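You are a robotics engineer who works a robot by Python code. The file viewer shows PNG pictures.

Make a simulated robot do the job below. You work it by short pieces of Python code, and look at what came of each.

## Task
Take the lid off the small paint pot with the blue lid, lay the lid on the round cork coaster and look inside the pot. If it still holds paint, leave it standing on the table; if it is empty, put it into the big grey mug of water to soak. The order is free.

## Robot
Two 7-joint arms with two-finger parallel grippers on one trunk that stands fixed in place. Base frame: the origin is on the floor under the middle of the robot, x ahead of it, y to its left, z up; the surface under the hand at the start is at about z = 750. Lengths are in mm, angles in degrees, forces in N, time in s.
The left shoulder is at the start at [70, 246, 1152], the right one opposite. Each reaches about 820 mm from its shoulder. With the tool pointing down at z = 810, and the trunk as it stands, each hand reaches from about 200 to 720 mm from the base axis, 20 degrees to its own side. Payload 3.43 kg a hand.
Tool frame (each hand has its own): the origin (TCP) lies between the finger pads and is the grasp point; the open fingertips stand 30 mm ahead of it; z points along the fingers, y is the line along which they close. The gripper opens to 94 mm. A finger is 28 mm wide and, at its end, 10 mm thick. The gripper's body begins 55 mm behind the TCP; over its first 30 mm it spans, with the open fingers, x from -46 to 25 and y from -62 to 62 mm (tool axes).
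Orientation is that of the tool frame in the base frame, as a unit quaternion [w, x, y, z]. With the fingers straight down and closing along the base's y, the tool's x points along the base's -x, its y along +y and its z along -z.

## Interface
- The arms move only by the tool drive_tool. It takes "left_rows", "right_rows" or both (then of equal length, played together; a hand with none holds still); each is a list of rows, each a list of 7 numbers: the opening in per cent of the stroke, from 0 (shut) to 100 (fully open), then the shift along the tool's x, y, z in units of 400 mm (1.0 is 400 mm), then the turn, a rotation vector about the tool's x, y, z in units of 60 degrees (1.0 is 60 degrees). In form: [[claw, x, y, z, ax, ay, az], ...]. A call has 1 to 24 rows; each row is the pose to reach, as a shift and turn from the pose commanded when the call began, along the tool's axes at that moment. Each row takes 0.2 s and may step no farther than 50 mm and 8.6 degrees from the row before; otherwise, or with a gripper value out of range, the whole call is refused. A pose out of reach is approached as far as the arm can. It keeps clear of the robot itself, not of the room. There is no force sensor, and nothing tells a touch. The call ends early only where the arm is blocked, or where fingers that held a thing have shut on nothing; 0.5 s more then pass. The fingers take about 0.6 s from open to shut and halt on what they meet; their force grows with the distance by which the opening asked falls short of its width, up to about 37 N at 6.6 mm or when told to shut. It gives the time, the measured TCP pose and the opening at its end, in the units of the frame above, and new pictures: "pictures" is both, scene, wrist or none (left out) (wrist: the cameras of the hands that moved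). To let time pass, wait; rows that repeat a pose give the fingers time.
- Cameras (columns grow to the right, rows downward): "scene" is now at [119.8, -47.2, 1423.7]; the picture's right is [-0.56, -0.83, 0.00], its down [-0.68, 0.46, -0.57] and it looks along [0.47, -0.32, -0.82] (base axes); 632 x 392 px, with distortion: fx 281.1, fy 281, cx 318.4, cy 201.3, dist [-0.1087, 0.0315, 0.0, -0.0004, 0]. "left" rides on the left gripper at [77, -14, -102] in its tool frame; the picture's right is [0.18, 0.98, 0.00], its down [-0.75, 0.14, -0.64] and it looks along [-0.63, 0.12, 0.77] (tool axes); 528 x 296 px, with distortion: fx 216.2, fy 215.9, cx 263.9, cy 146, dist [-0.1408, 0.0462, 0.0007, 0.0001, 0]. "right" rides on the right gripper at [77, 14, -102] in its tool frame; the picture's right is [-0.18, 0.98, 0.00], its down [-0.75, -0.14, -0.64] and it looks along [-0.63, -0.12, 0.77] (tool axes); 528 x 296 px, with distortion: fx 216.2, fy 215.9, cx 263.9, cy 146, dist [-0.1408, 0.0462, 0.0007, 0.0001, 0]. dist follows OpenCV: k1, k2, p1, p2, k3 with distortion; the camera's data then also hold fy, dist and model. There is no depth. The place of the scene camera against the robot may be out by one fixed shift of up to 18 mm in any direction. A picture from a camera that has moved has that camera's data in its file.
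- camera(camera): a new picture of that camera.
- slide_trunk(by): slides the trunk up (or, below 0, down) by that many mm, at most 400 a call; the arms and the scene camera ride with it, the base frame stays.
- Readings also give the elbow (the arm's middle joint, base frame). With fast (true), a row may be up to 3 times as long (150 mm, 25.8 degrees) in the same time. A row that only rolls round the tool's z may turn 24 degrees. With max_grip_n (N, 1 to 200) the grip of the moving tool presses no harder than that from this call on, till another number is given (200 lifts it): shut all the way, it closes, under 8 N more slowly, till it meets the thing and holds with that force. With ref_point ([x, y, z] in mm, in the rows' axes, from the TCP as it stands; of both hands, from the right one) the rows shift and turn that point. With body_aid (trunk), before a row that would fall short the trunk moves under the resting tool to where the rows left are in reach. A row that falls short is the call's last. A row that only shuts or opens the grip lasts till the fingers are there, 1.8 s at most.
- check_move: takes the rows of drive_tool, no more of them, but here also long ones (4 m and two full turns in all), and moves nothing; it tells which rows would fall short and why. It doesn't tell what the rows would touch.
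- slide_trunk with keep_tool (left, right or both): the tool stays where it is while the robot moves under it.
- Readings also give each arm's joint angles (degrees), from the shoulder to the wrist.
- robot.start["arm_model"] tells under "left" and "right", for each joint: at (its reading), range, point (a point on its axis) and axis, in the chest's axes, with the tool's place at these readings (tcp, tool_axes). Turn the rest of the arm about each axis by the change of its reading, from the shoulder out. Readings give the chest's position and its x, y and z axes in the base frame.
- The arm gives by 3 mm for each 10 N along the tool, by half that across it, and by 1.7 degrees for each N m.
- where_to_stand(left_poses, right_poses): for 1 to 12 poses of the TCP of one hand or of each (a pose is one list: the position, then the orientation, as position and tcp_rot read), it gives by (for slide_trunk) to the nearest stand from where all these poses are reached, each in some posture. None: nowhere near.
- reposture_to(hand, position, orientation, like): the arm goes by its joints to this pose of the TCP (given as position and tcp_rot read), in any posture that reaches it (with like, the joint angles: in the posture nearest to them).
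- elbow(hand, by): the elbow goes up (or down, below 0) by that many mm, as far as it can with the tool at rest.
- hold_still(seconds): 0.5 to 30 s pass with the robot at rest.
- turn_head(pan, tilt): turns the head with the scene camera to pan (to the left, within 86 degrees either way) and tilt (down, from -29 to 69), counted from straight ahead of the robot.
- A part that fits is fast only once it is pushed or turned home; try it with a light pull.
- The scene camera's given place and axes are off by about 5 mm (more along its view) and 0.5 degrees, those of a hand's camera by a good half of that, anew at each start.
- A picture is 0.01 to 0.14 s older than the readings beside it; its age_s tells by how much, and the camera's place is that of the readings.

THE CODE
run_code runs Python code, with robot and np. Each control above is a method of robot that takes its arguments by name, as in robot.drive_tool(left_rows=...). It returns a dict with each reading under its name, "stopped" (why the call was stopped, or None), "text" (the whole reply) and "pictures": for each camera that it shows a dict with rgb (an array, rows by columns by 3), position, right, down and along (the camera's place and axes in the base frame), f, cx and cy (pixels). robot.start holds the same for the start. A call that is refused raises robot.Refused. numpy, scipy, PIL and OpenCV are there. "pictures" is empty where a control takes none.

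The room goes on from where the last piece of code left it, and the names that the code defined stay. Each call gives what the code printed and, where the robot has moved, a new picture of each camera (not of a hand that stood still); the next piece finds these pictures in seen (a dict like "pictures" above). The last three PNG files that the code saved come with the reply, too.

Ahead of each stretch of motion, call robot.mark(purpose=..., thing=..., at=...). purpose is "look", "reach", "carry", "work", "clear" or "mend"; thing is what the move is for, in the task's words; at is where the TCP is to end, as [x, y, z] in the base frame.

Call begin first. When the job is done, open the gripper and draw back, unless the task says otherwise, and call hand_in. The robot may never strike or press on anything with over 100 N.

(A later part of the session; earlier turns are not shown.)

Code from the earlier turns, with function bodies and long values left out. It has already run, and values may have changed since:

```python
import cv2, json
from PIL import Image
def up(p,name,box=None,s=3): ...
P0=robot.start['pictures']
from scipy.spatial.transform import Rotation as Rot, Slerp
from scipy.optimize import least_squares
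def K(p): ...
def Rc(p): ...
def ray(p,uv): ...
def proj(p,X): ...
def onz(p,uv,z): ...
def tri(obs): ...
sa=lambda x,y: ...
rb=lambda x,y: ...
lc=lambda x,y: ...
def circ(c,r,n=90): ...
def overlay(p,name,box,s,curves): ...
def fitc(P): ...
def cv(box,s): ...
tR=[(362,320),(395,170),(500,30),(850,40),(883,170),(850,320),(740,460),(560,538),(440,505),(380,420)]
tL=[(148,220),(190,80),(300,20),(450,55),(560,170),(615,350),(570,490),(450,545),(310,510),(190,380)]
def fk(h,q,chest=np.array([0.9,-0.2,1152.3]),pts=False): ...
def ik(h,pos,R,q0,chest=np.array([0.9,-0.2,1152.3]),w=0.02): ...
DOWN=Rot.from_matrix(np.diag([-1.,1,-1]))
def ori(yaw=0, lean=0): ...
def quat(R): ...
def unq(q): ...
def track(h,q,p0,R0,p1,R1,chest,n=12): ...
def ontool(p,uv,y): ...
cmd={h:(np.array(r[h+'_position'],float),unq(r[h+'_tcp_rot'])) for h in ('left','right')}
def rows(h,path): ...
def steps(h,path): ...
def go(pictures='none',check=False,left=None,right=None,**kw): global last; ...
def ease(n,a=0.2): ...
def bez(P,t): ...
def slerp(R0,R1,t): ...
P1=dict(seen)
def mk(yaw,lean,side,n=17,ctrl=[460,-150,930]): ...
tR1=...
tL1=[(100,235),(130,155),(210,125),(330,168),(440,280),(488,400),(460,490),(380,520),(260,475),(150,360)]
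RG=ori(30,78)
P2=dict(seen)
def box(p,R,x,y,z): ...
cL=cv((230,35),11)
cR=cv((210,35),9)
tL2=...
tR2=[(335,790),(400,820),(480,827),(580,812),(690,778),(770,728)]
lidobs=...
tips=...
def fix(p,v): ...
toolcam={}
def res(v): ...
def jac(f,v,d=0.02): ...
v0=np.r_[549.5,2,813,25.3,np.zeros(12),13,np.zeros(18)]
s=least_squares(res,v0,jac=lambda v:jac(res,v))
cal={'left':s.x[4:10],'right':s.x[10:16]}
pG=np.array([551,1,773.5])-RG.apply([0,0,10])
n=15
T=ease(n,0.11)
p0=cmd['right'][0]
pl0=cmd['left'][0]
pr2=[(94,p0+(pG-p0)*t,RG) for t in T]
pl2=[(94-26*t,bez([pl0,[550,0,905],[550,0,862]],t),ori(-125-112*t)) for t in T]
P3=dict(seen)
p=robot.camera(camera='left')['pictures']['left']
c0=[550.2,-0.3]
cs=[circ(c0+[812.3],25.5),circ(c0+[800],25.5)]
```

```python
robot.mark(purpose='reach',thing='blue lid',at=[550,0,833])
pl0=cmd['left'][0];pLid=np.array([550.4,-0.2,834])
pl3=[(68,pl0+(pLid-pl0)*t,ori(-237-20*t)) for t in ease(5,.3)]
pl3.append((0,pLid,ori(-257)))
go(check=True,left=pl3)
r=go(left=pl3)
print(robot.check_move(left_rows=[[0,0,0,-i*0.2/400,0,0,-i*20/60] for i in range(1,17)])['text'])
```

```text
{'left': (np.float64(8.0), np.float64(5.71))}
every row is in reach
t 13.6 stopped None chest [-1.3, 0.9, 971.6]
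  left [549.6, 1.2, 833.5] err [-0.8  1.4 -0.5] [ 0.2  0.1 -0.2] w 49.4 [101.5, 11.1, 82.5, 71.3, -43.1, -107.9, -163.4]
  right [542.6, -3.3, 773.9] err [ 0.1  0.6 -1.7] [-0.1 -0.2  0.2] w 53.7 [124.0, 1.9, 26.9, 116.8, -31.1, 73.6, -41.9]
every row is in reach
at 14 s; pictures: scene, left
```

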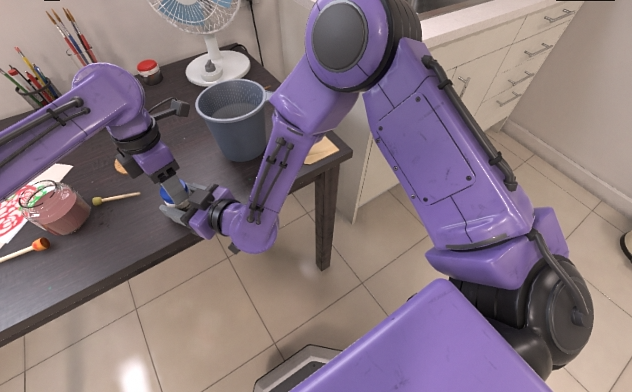

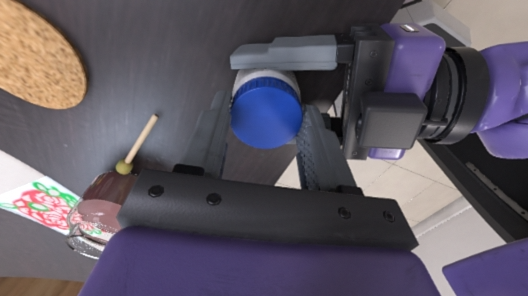

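```python
P5=dict(seen);P5['right']=robot.camera(camera='right')['pictures']['right']
robot.mark(purpose='work',thing='blue lid',at=[550,0,836])
path=[(0,pLid+[0,0,1.3*a/160],ori(-257+a)) for a in (6,16,32,48,64,80,96,112,128,144,160)]
try: r=go(left=path)
except robot.Refused as e:
    print(e)
    path=[(0,pLid+[0,0,1.3*a/160],ori(-257+a)) for a in np.linspace(0,160,20)[1:]]
    r=go(left=path)
P6={k:robot.camera(camera=k)['pictures'][k] for k in ('right','left','scene')}
def pair(ps,name,box,s):
    ims=[np.array(Image.fromarray(p['rgb']).crop(box).resize(((box[2]-box[0])*s,(box[3]-box[1])*s),Image.BICUBIC)) for p in ps]
    Image.fromarray(np.vstack(ims) if ims[0].shape[0]<ims[0].shape[1] else np.hstack(ims)).save(name)
pair([P5['right'],P6['right']],'a.png',(220,140,340,200),8)
pair([P5['left'],P6['left']],'b.png',(210,45,330,165),6)
```

```text
t 16.4 stopped None chest [-0.4, 2.1, 971.5]
  left [551.1, 1.2, 835.4] err [0.7 1.4 0.1] [-0.2 -0.3  0.5] w 49.4 [123.4, 1.5, 49.3, 71.4, -18.9, -83.5, -23.7]
  right [541.3, -4.8, 773.3] err [-1.2 -0.9 -2.3] [0.  0.  0.3] w 52.9 [123.9, 2.0, 26.8, 116.9, -31.5, 73.8, -41.7]
at 16 s; pictures: scene, left, a.png, b.png
```

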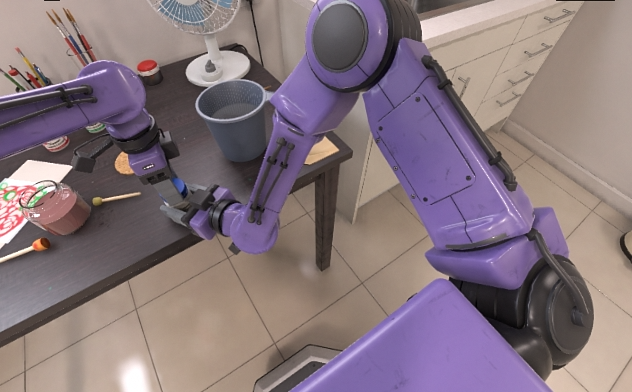

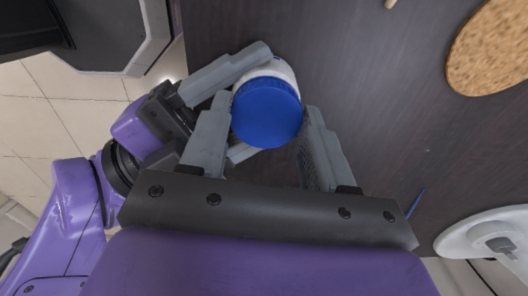

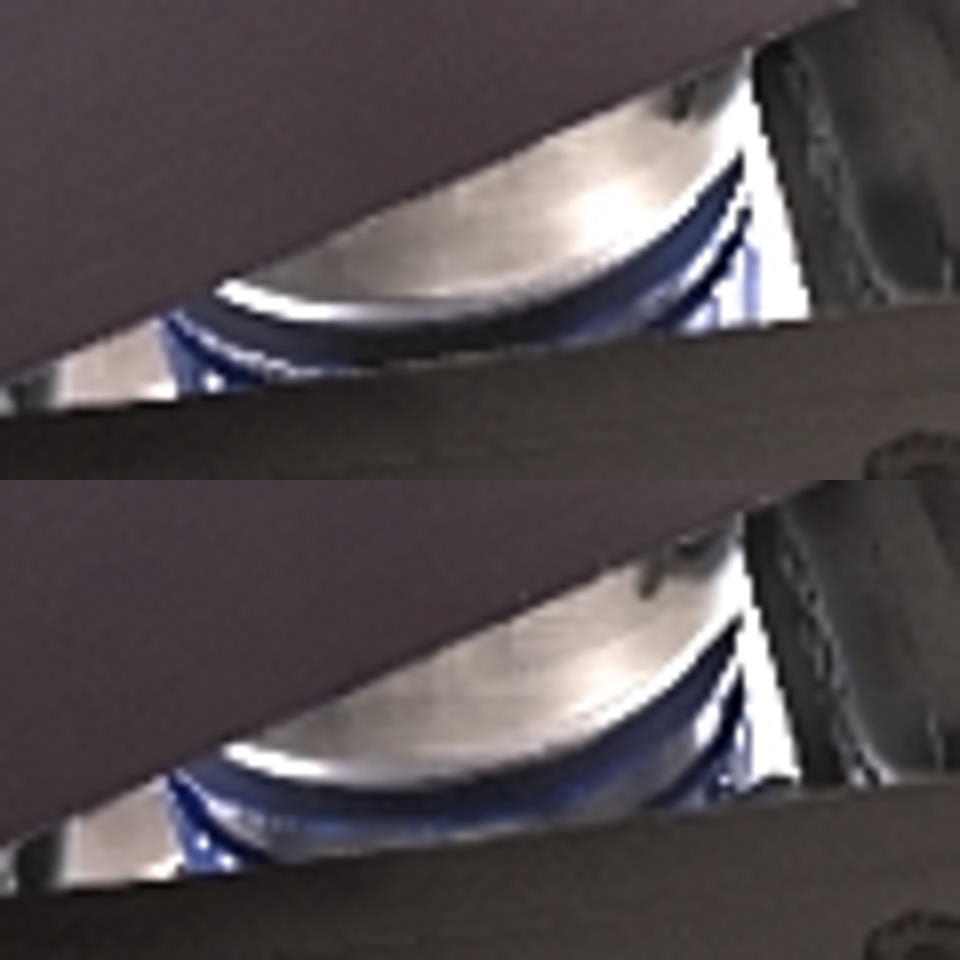

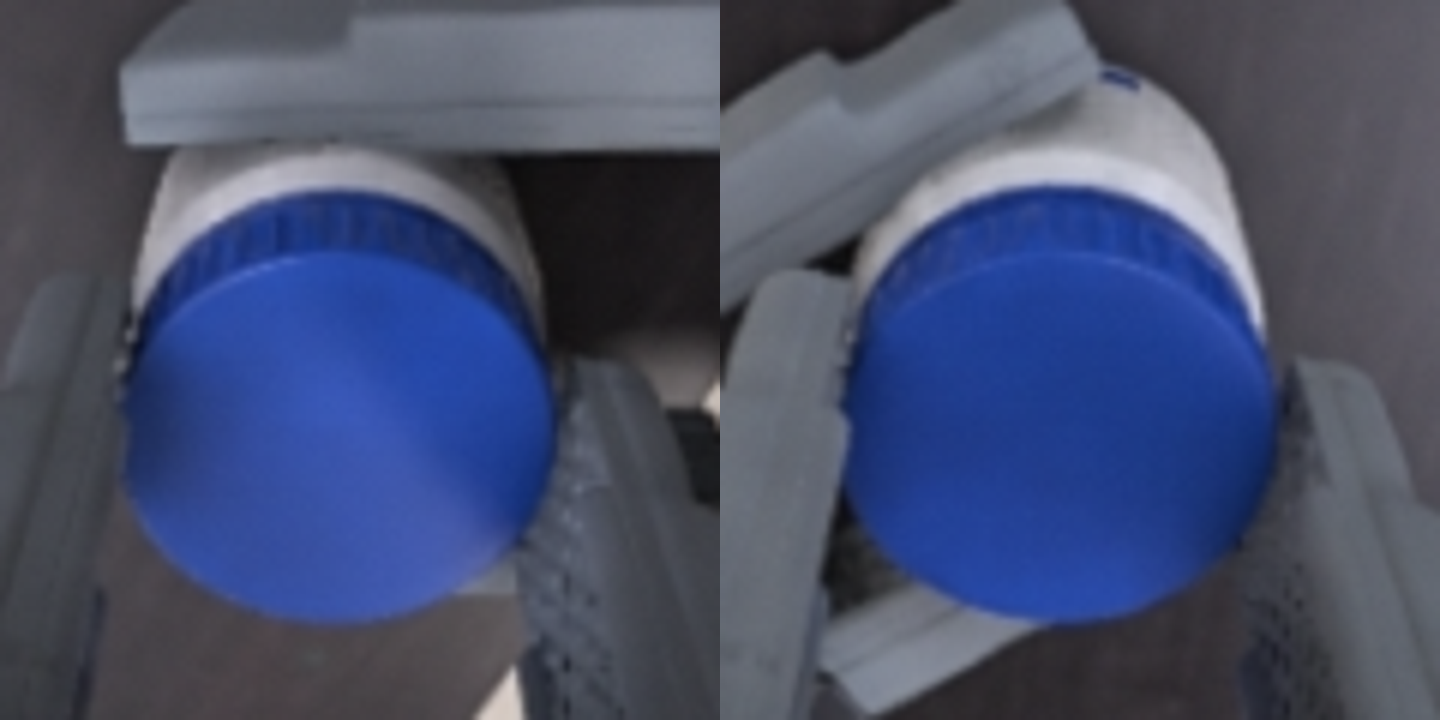

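```python
A=[168]+list(np.linspace(184,350,11))+[357]
path=[(0,pLid+[0,0,1.3*a/160],ori(-257+a)) for a in A]
zEnd=path[-1][1].copy()
path+=[(0,zEnd+[0,0,d],path[-1][2]) for d in (1.5,3)]
t=robot.check_move(left_rows=rows('left',path))['text'];print(t)
if 'every row' in t:
    r=go(left=path)
    P7={k:robot.camera(camera=k)['pictures'][k] for k in ('right','left','scene')}
    pair([P6['right'],P7['right']],'a.png',(220,140,340,200),8)
    pair([P6['left'],P7['left']],'b.png',(210,45,330,165),6)
    pair([P6['scene'],P7['scene']],'c.png',(140,160,220,240),9)
```

```text
every row is in reach
t 19.8 stopped None chest [0.6, 0.7, 970.3]
  left [552.5, 1.6, 839.0] err [ 2.1  1.8 -0.9] [ 0.2 -0.1  0.5] w 49.4 [136.2, -15.8, 23.6, 70.7, 14.6, -75.2, 152.0]
  right [541.6, -6.4, 774.0] err [-0.9 -2.5 -1.6] [ 0.1 -0.1  0.1] w 52.9 [124.1, 2.1, 26.9, 117.0, -31.2, 73.7, -41.8]
at 20 s; pictures: scene, left, a.png, b.png, c.png
```

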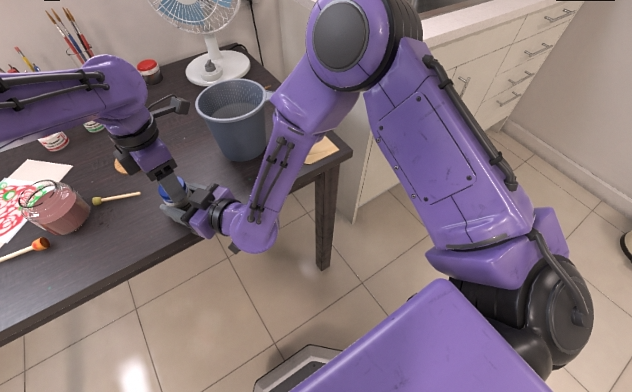

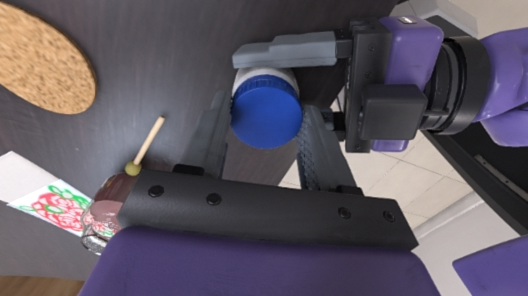

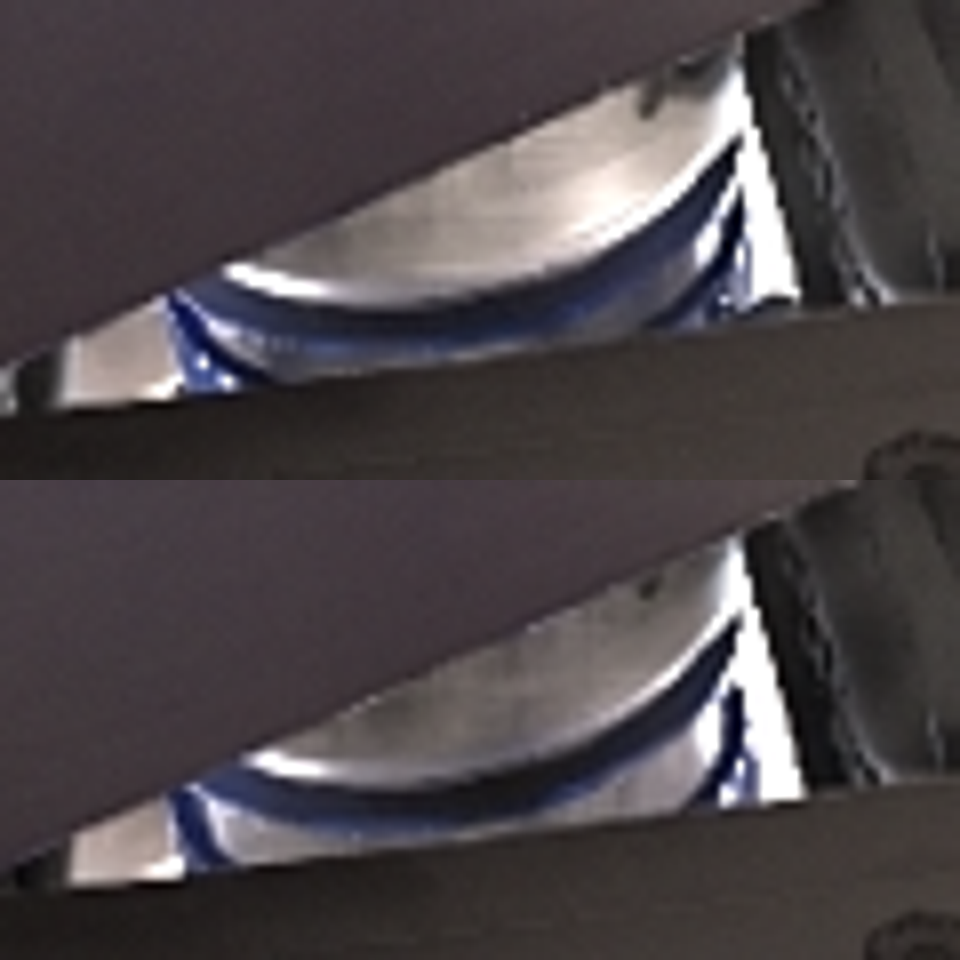

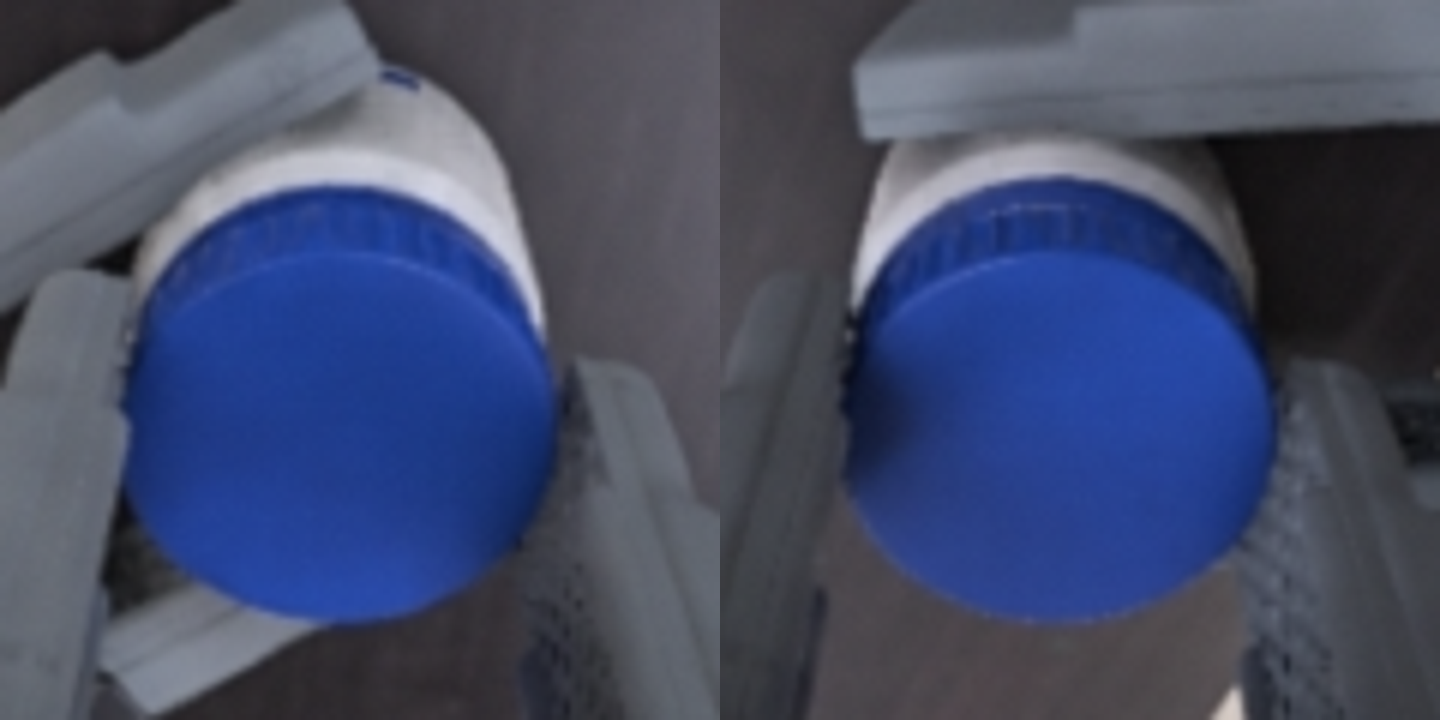

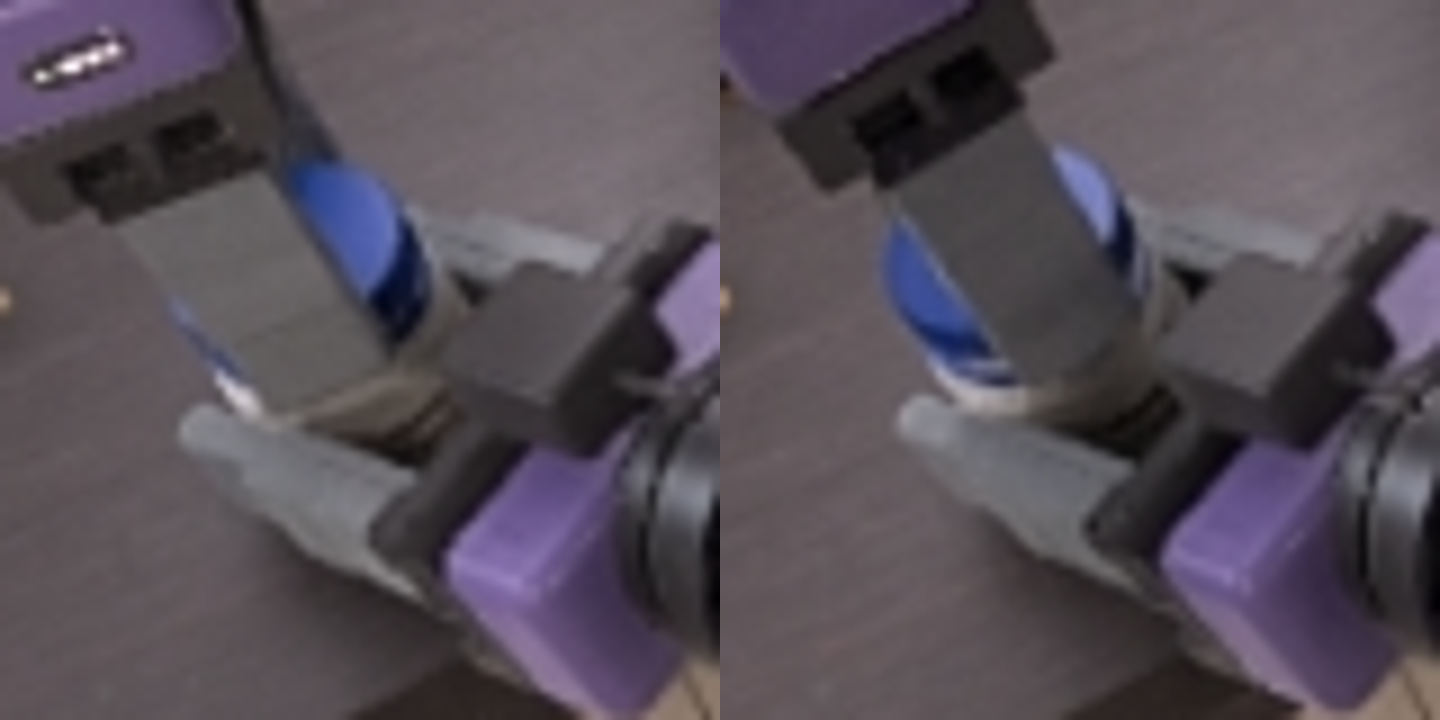

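```python
pair([P5['scene'],P7['scene']],'c.png',(120,110,220,245),7)
pair([P5['right'],P6['right'],P7['right']],'a.png',(290,142,322,186),16)
pair([P5['right'],P6['right'],P7['right']],'b.png',(232,162,264,196),16)
def shift(p,q,box):
    g=lambda p:cv2.cvtColor(p['rgb'],cv2.COLOR_RGB2GRAY).astype(np.float32)
    a=g(p)[box[1]:box[3],box[0]:box[2]]
    W=np.array([[1,0,box[0]],[0,1,box[1]]],np.float32)
    cc,W=cv2.findTransformECC(a,g(q),W,cv2.MOTION_TRANSLATION,(3,200,1e-6),None,1);return (W[:,2]-box[:2]).round(2),round(cc,2)
print('right hand',shift(P5['scene'],P7['scene'],(160,207,185,232)),shift(P5['scene'],P7['scene'],(188,186,215,232)),shift(P5['scene'],P6['scene'],(188,186,215,232)))
print('left finger',shift(P5['scene'],P7['scene'],(155,172,190,198)))
print('mug',shift(P5['scene'],P7['scene'],(195,80,260,160)))
X=np.array([550,0,800.]);print([(proj(P5['scene'],X+e)-proj(P5['scene'],X)).round(2) for e in np.eye(3)])
```

```text
right hand (array([-0.13, -0.71]), 0.94) (array([ 0.25, -0.32]), 0.97) (array([0.51, 0.54]), 0.96)
left finger (array([-2.07, -2.27]), 0.89)
mug (array([-0.07, -0.27]), 0.99)
[array([[-0.15, -0.33]]), array([[-0.47,  0.22]]), array([[-0.2, -0.3]])]
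at 20 s; pictures: c.png, a.png, b.png
```

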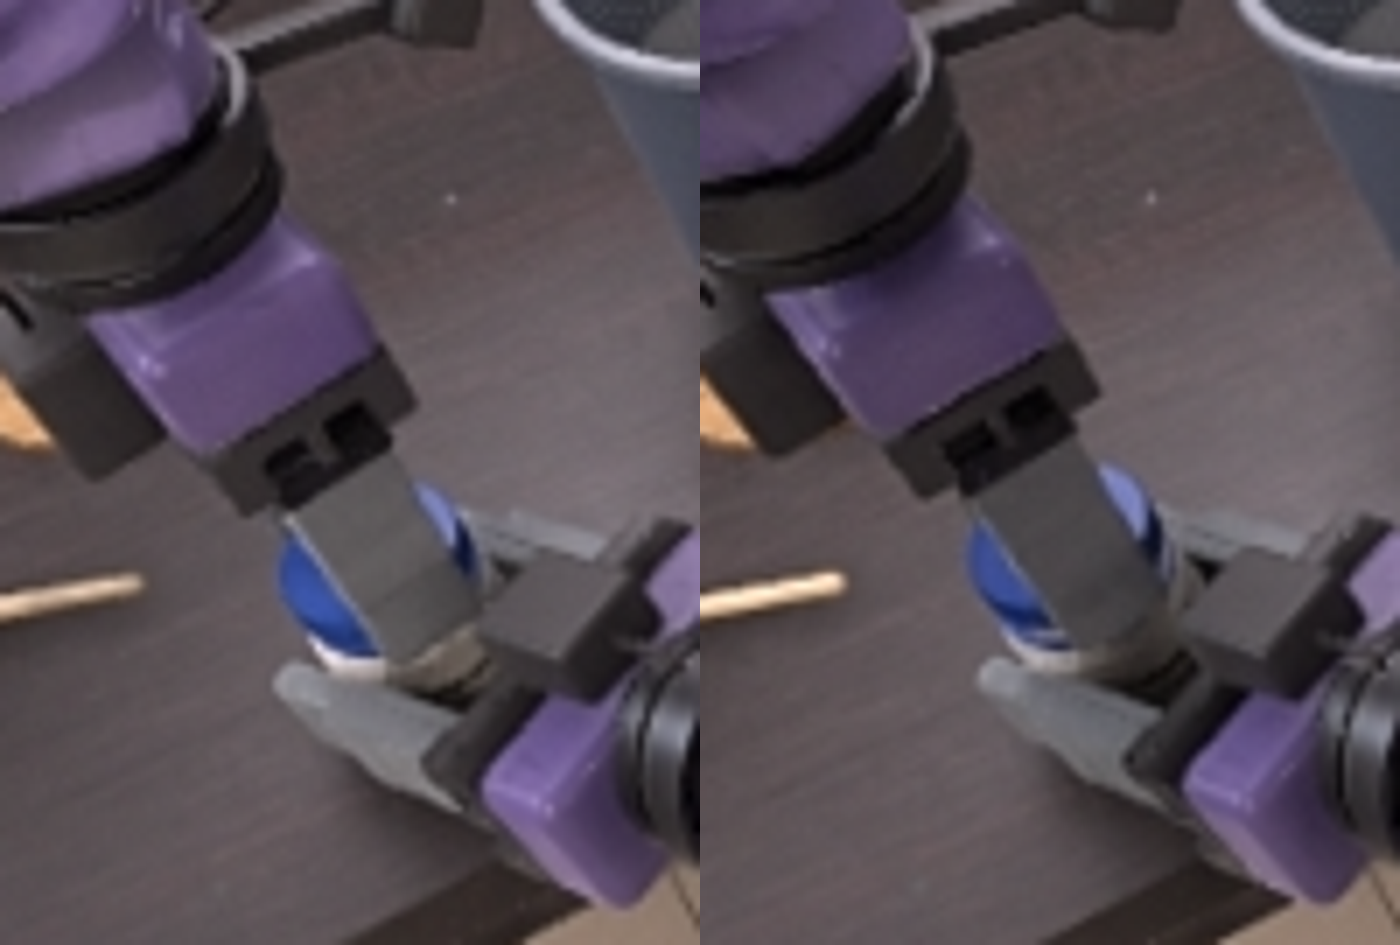

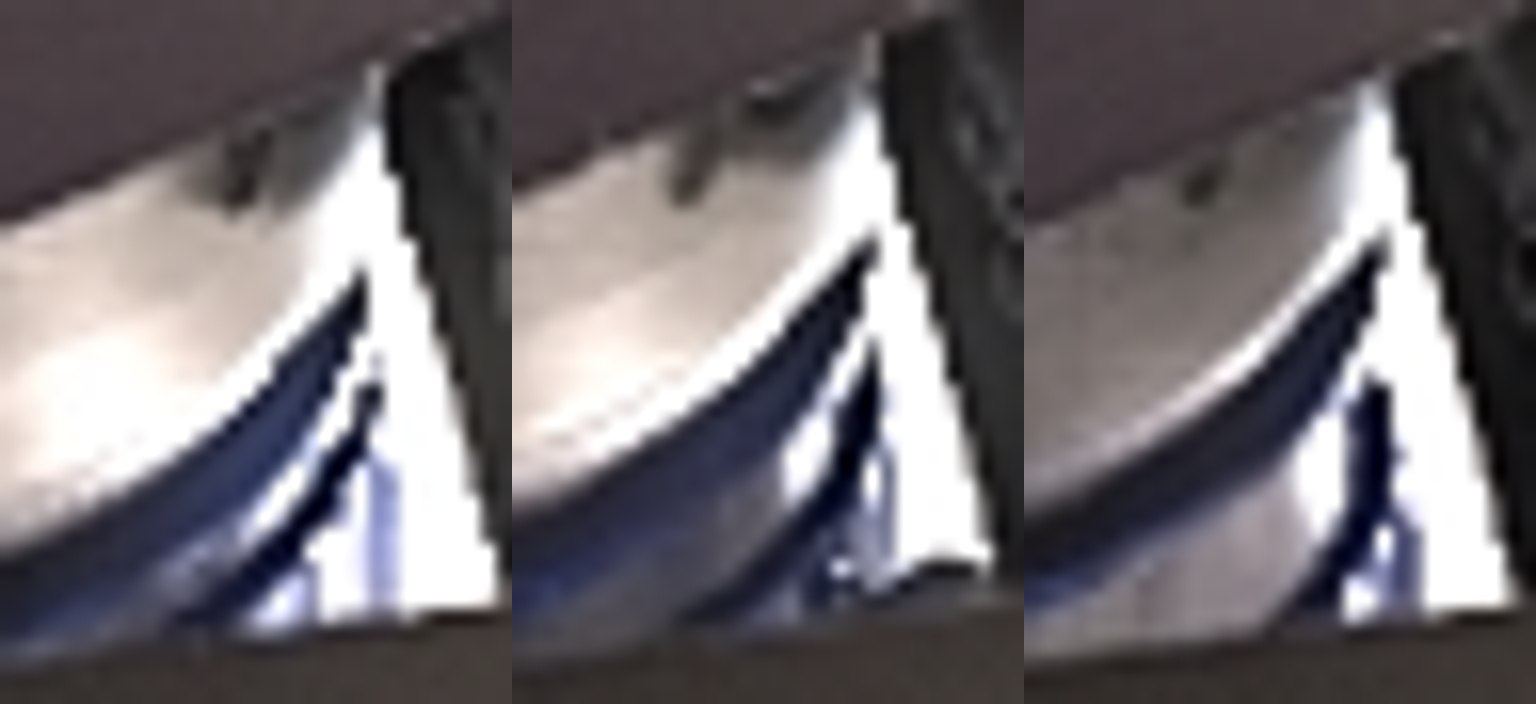

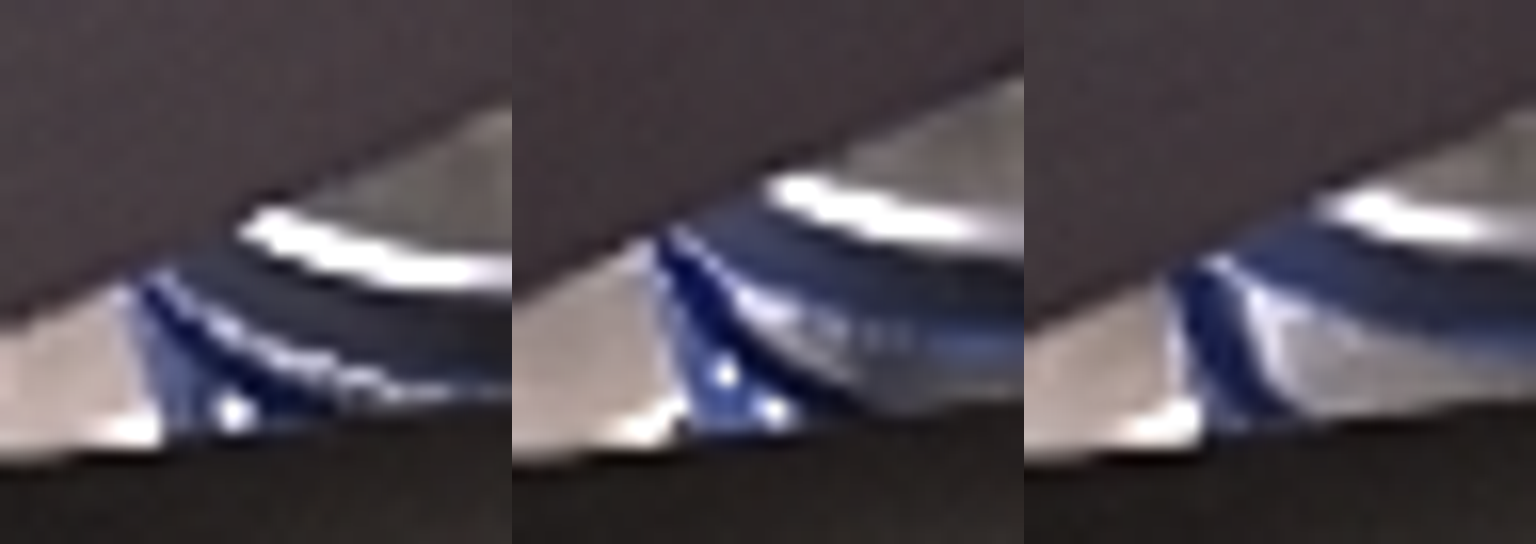

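```python
p0,R0=cmd['left']
r=go(left=[(0,p0+[0,0,d],R0) for d in (2.5,5)])
P8={k:robot.camera(camera=k)['pictures'][k] for k in ('right','left','scene')}
pair([P7['right'],P8['right']],'a.png',(220,140,340,200),8)
pair([P7['left'],P8['left']],'b.png',(210,45,330,165),6)
pair([P7['scene'],P8['scene']],'c.png',(140,160,220,240),9)
print(shift(P7['scene'],P8['scene'],(160,207,185,232)),shift(P7['scene'],P8['scene'],(155,170,188,195)))
```

```text
t 20.6 stopped None chest [0.5, 0.5, 970.4]
  left [551.3, 0.5, 845.0] err [0.9 0.7 0.1] [ 0.1 -0.1  0.1] w 49.4 [136.6, -15.7, 23.9, 70.5, 15.0, -76.0, 152.1]
  right [543.4, -3.9, 773.4] err [ 0.9 -0.  -2.2] [-0.  -0.2  0.1] w 52.9 [124.1, 2.0, 26.9, 116.9, -31.1, 73.4, -41.8]
(array([-0.37,  0.17]), 0.99) (array([-0.41, -1.83]), 0.97)
at 21 s; pictures: scene, left, a.png, b.png, c.png
```

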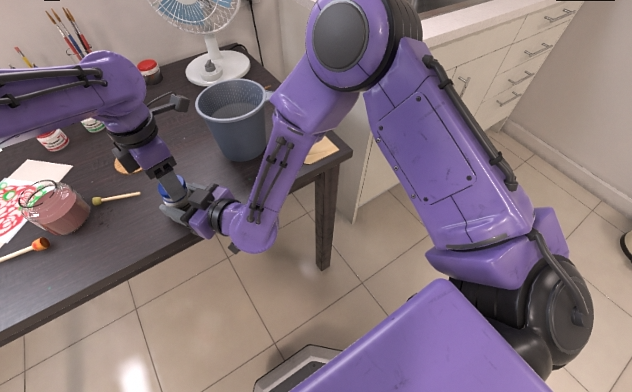

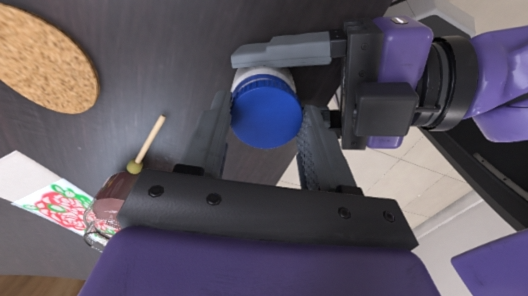

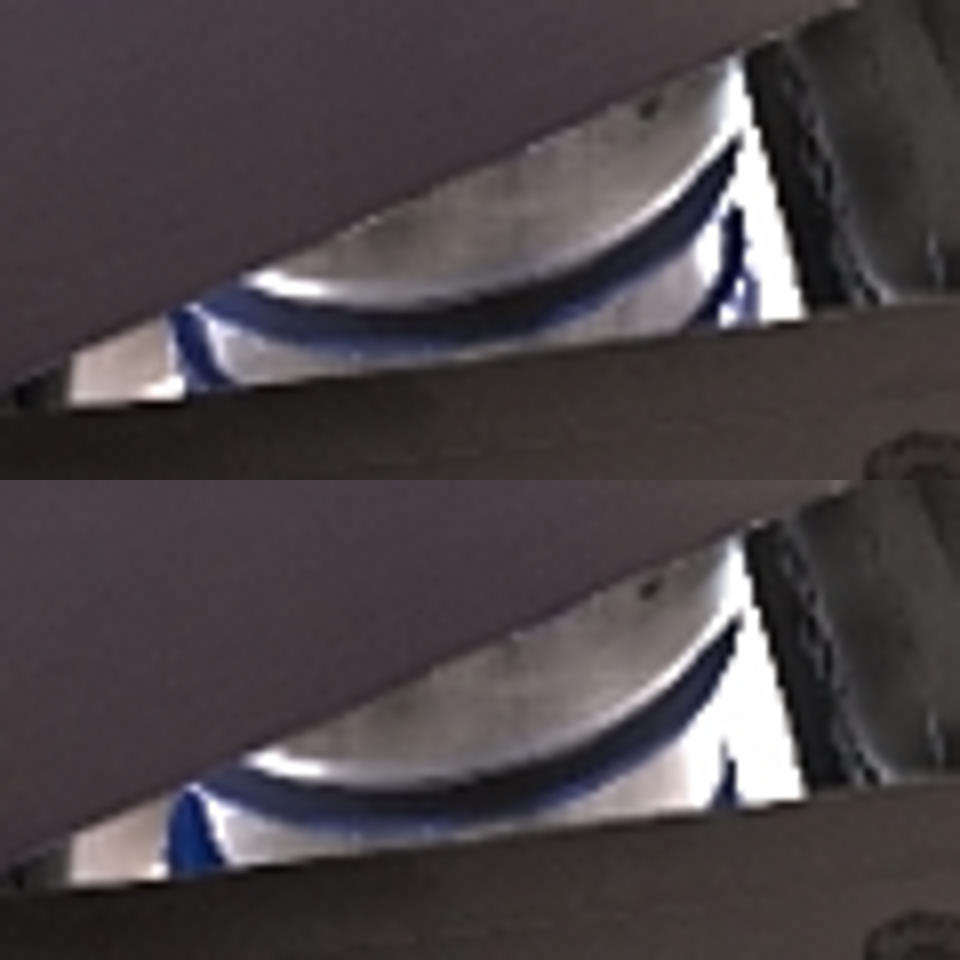

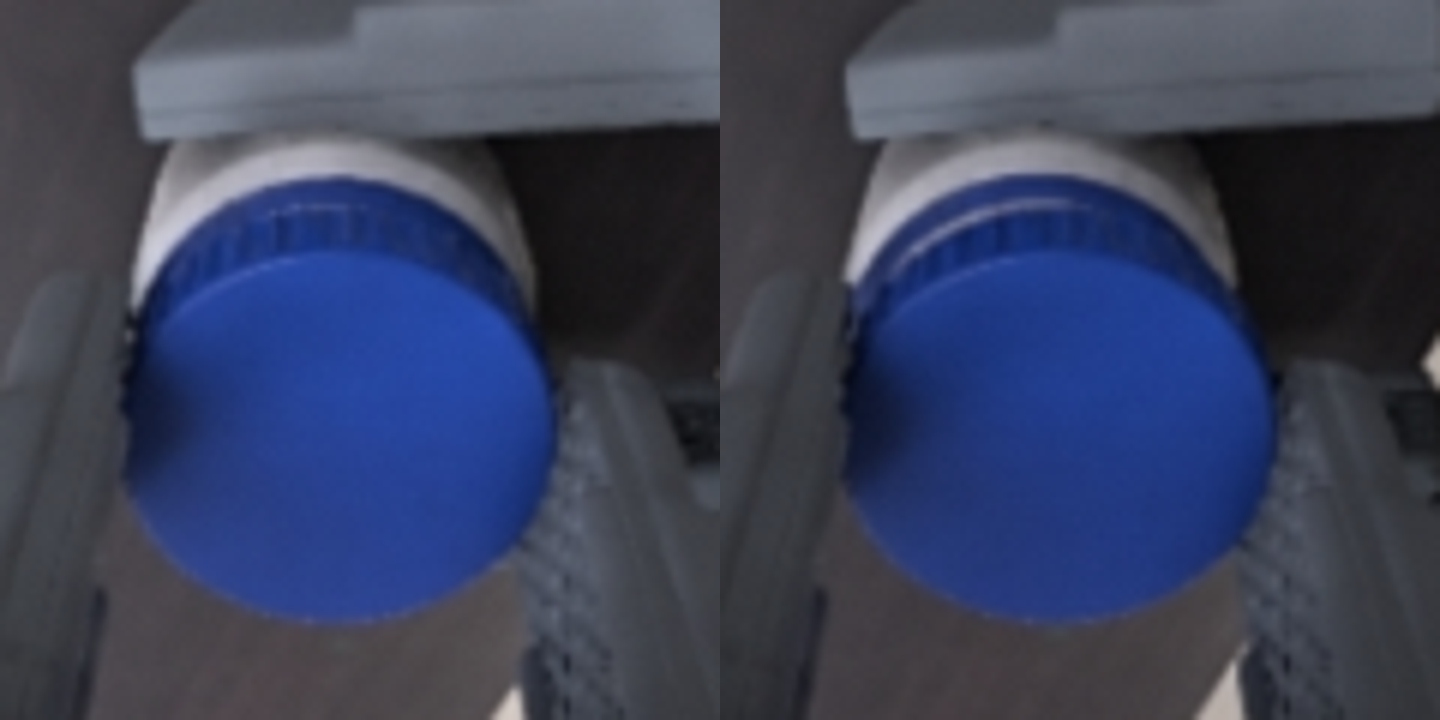

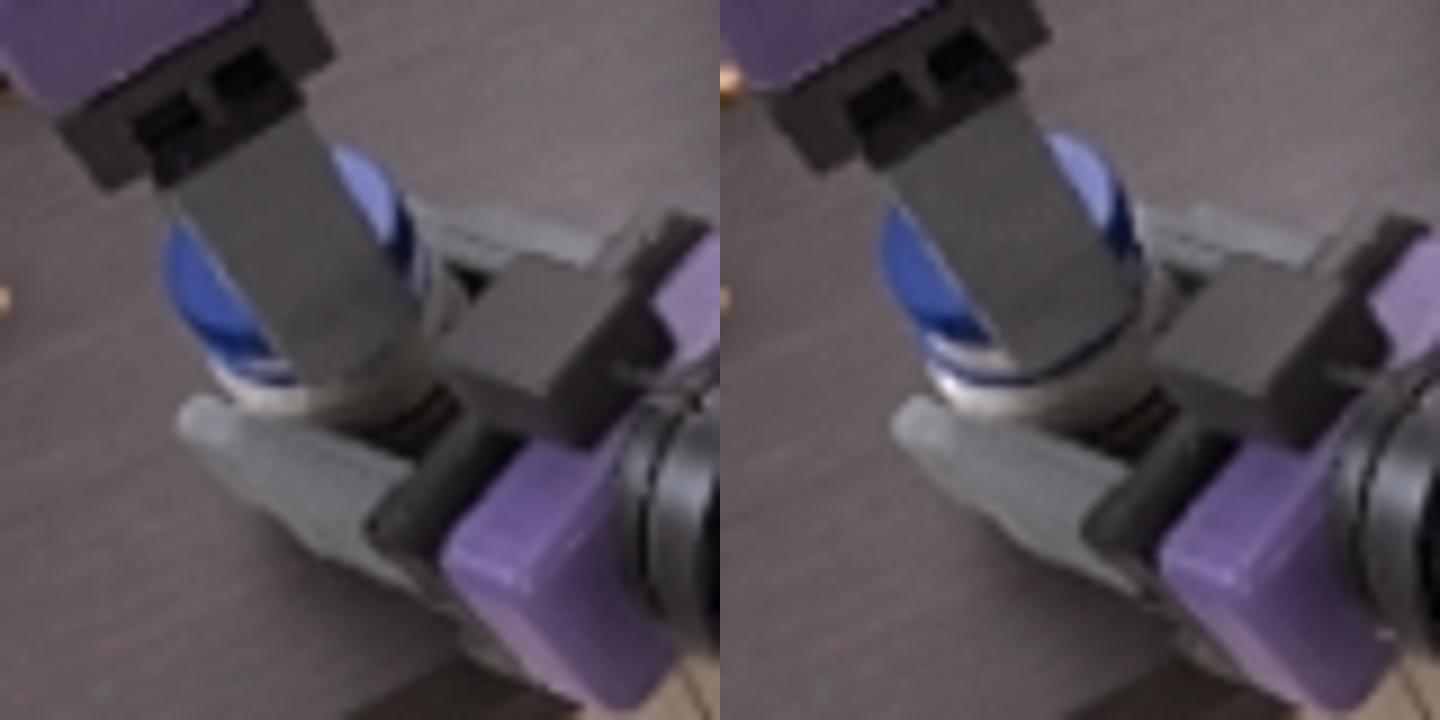

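```python
robot.mark(purpose='carry',thing='blue lid',at=[735,68,792])
p0,R0=cmd['left']
path=[(0,bez([p0,p0+[0,0,45],[590,10,888]],t),ori(100-115*t)) for t in ease(16,.14)]
go(check=True,left=path)
r=go(left=path)
P9={k:robot.camera(camera=k)['pictures'][k] for k in ('left','scene')}
up(P9['left'],'a.png',(170,0,340,160),6)
up(P9['scene'],'b.png',(100,120,230,240),8)
```

```text
{'left': (np.float64(5.8), np.float64(8.36))}
every row is in reach
t 24.3 stopped None chest [0.5, 0.5, 970.5]
  left [589.6, 11.5, 885.9] err [-0.4  1.5 -2.1] [ 0.2 -0.  -0.1] w 49.4 [122.3, -2.5, 48.7, 54.9, -9.6, -96.8, 54.7]
  right [543.5, -4.0, 773.4] err [ 1.  -0.1 -2.2] [-0.1 -0.   0.2] w 52.9 [124.1, 2.0, 26.9, 116.9, -31.1, 73.4, -41.8]
at 24 s; pictures: scene, left, a.png, b.png
```

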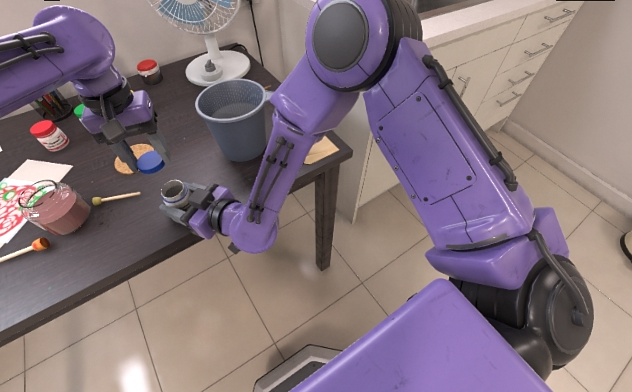

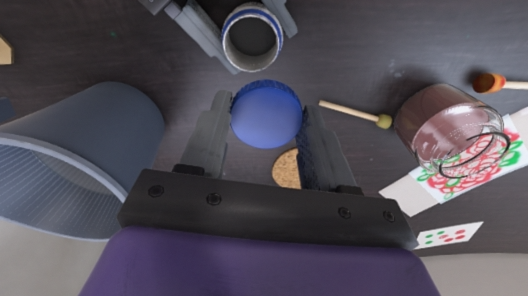

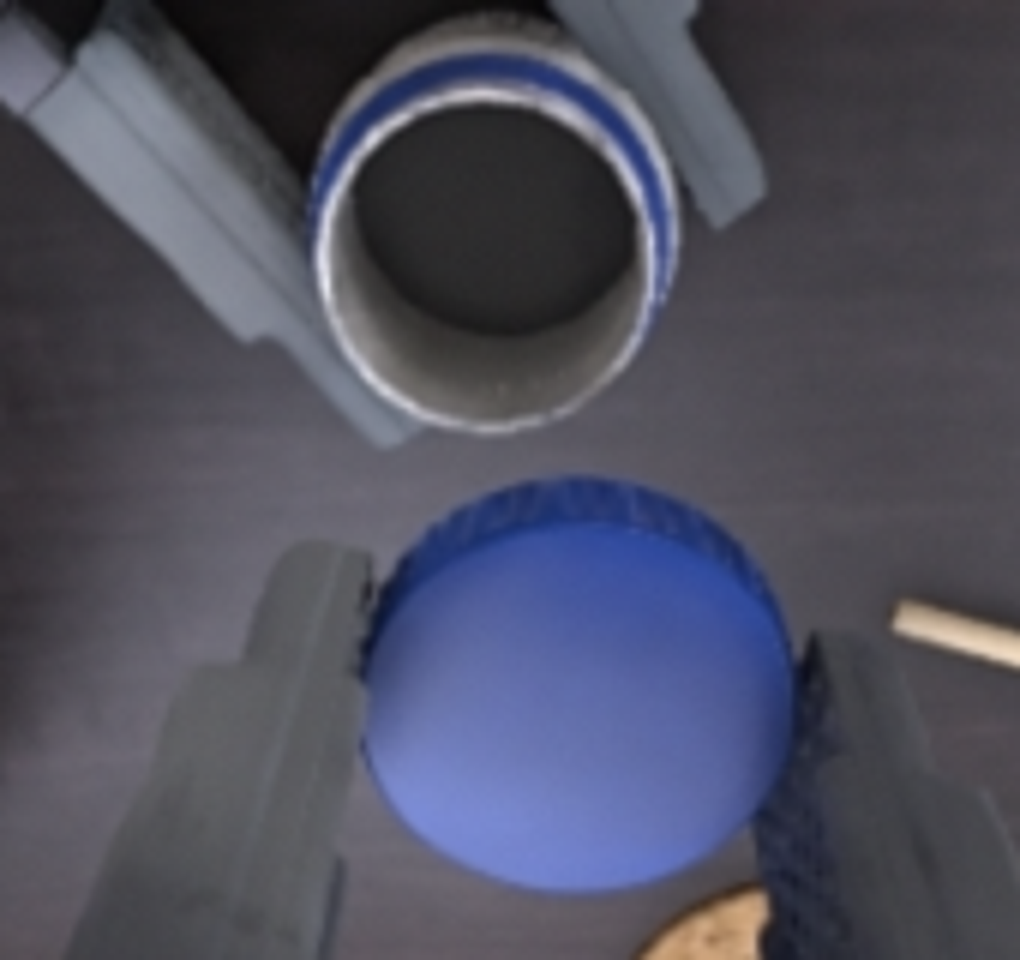

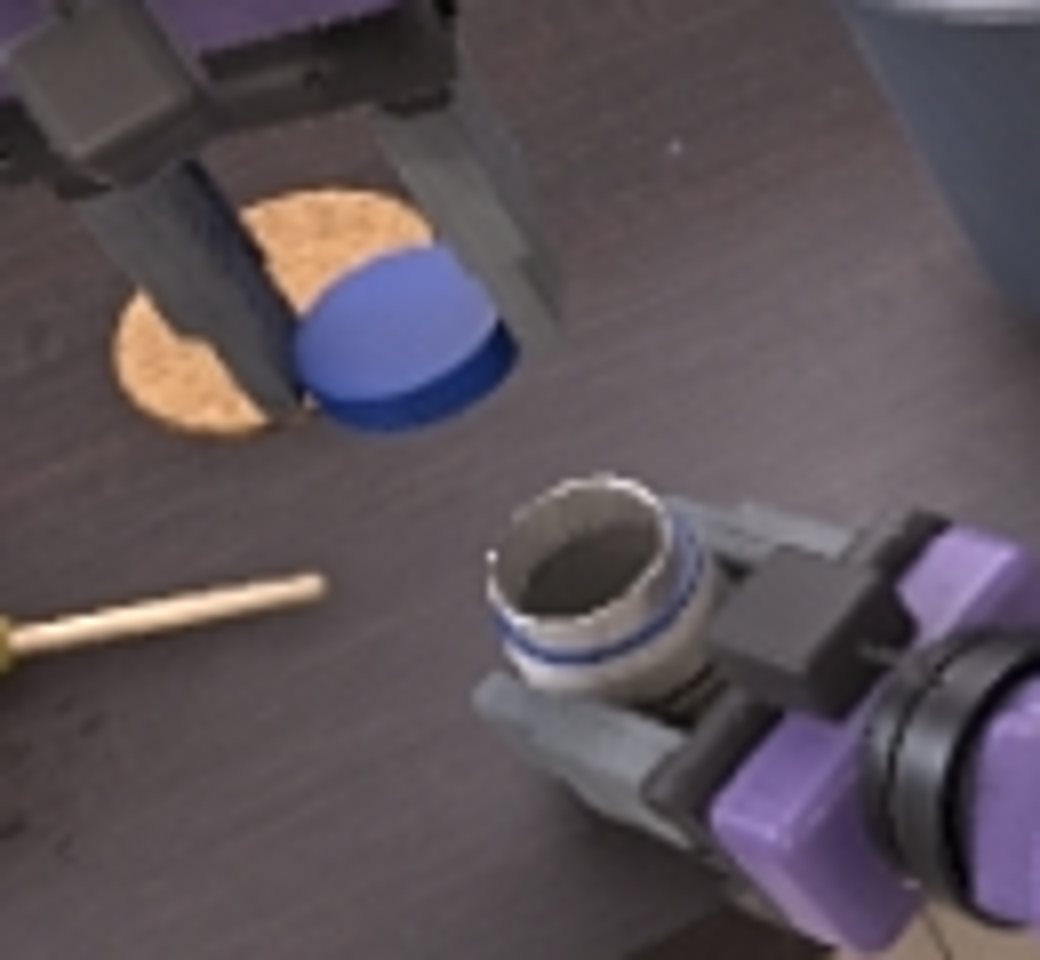

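```python
def avg(k,n=6):
    ps=[robot.camera(camera=k)['pictures'][k] for i in range(n)]
    q=dict(ps[0]);q['f32']=np.mean([p['rgb'].astype(float) for p in ps],0);q['rgb']=np.clip((q['f32']-20)*2.6,0,255).astype(np.uint8);return q
AL=fix(avg('left'),cal['left']);AS=avg('scene')
f=cv((170,0),6)
rim=[(322,265),(350,160),(420,105),(490,95),(580,125),(640,200),(648,290),(590,390),(490,428),(390,395),(340,330)]
dark=[(357,215),(380,272),(430,317),(500,335),(570,320),(620,275)]
for z in (808,810,812): print('rim',z,fitc([onz(AL,f(*q),z) for q in rim]))
for z in (752,760,770,780,790,795): print(z,fitc([onz(AL,f(*q),z) for q in dark]))
g=cv((100,120),8)
rimS=[(490,575),(515,520),(570,485),(620,480),(665,520),(660,570),(600,613),(545,625),(505,610)]
darkS=[(525,600),(540,565),(580,535),(620,523),(655,530)]
print('S rim',fitc([onz(AS,g(*q),810) for q in rimS]))
for z in (770,780,790,795): print(z,fitc([onz(AS,g(*q),z) for q in darkS]))
up(AL,'a.png',(215,0,295,80),12);up(AS,'b.png',(155,172,195,212),22)
print(AL['f32'][20:72:3,252].round());print(AS['f32'][180:198:2,173].round())
```

```text
rim 808 (array([553.9,   0.6,  21.8]), np.float64(0.2))
rim 810 (array([553.5,   0.7,  21.6]), np.float64(0.2))
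rim 812 (array([553. ,   0.9,  21.3]), np.float64(0.2))
752 (array([554.4,   0.2,  24.9]), np.float64(0.2))
760 (array([552.9,   0.6,  24.1]), np.float64(0.2))
770 (array([551.1,   1.2,  23. ]), np.float64(0.2))
780 (array([549.2,   1.8,  22. ]), np.float64(0.2))
790 (array([547.4,   2.4,  20.9]), np.float64(0.2))
795 (array([546.4,   2.7,  20.4]), np.float64(0.2))
S rim (array([558.1,   8.2,  22.7]), np.float64(0.9))
770 (array([583. ,  11.5,  21.1]), np.float64(0.3))
780 (array([573.2,  10.3,  20.7]), np.float64(0.3))
790 (array([563.4,   9. ,  20.2]), np.float64(0.3))
795 (array([558.5,   8.4,  20. ]), np.float64(0.2))
[[ 38.  38.  39.]
 [ 41.  40.  41.]
 [ 42.  42.  43.]
 [ 42.  42.  43.]
 [ 43.  42.  43.]
 [ 43.  42.  44.]
 [ 43.  42.  44.]
 [ 42.  42.  43.]
 [ 42.  41.  42.]
 [ 40.  39.  40.]
 [ 38.  37.  38.]
 [ 31.  30.  30.]
 [ 43.  42.  41.]
 [ 56.  54.  53.]
 [ 66.  64.  62.]
 [ 79.  76.  74.]
 [ 87.  85.  83.]
 [152. 151. 157.]]
[[162. 152. 150.]
 [106.  96.  91.]
 [ 98.  89.  84.]
 [ 76.  68.  65.]
 [ 57.  52.  49.]
 [ 56.  51.  49.]
 [ 54.  49.  46.]
 [ 51.  46.  44.]
 [ 58.  52.  48.]]
at 24 s; pictures: a.png, b.png
```

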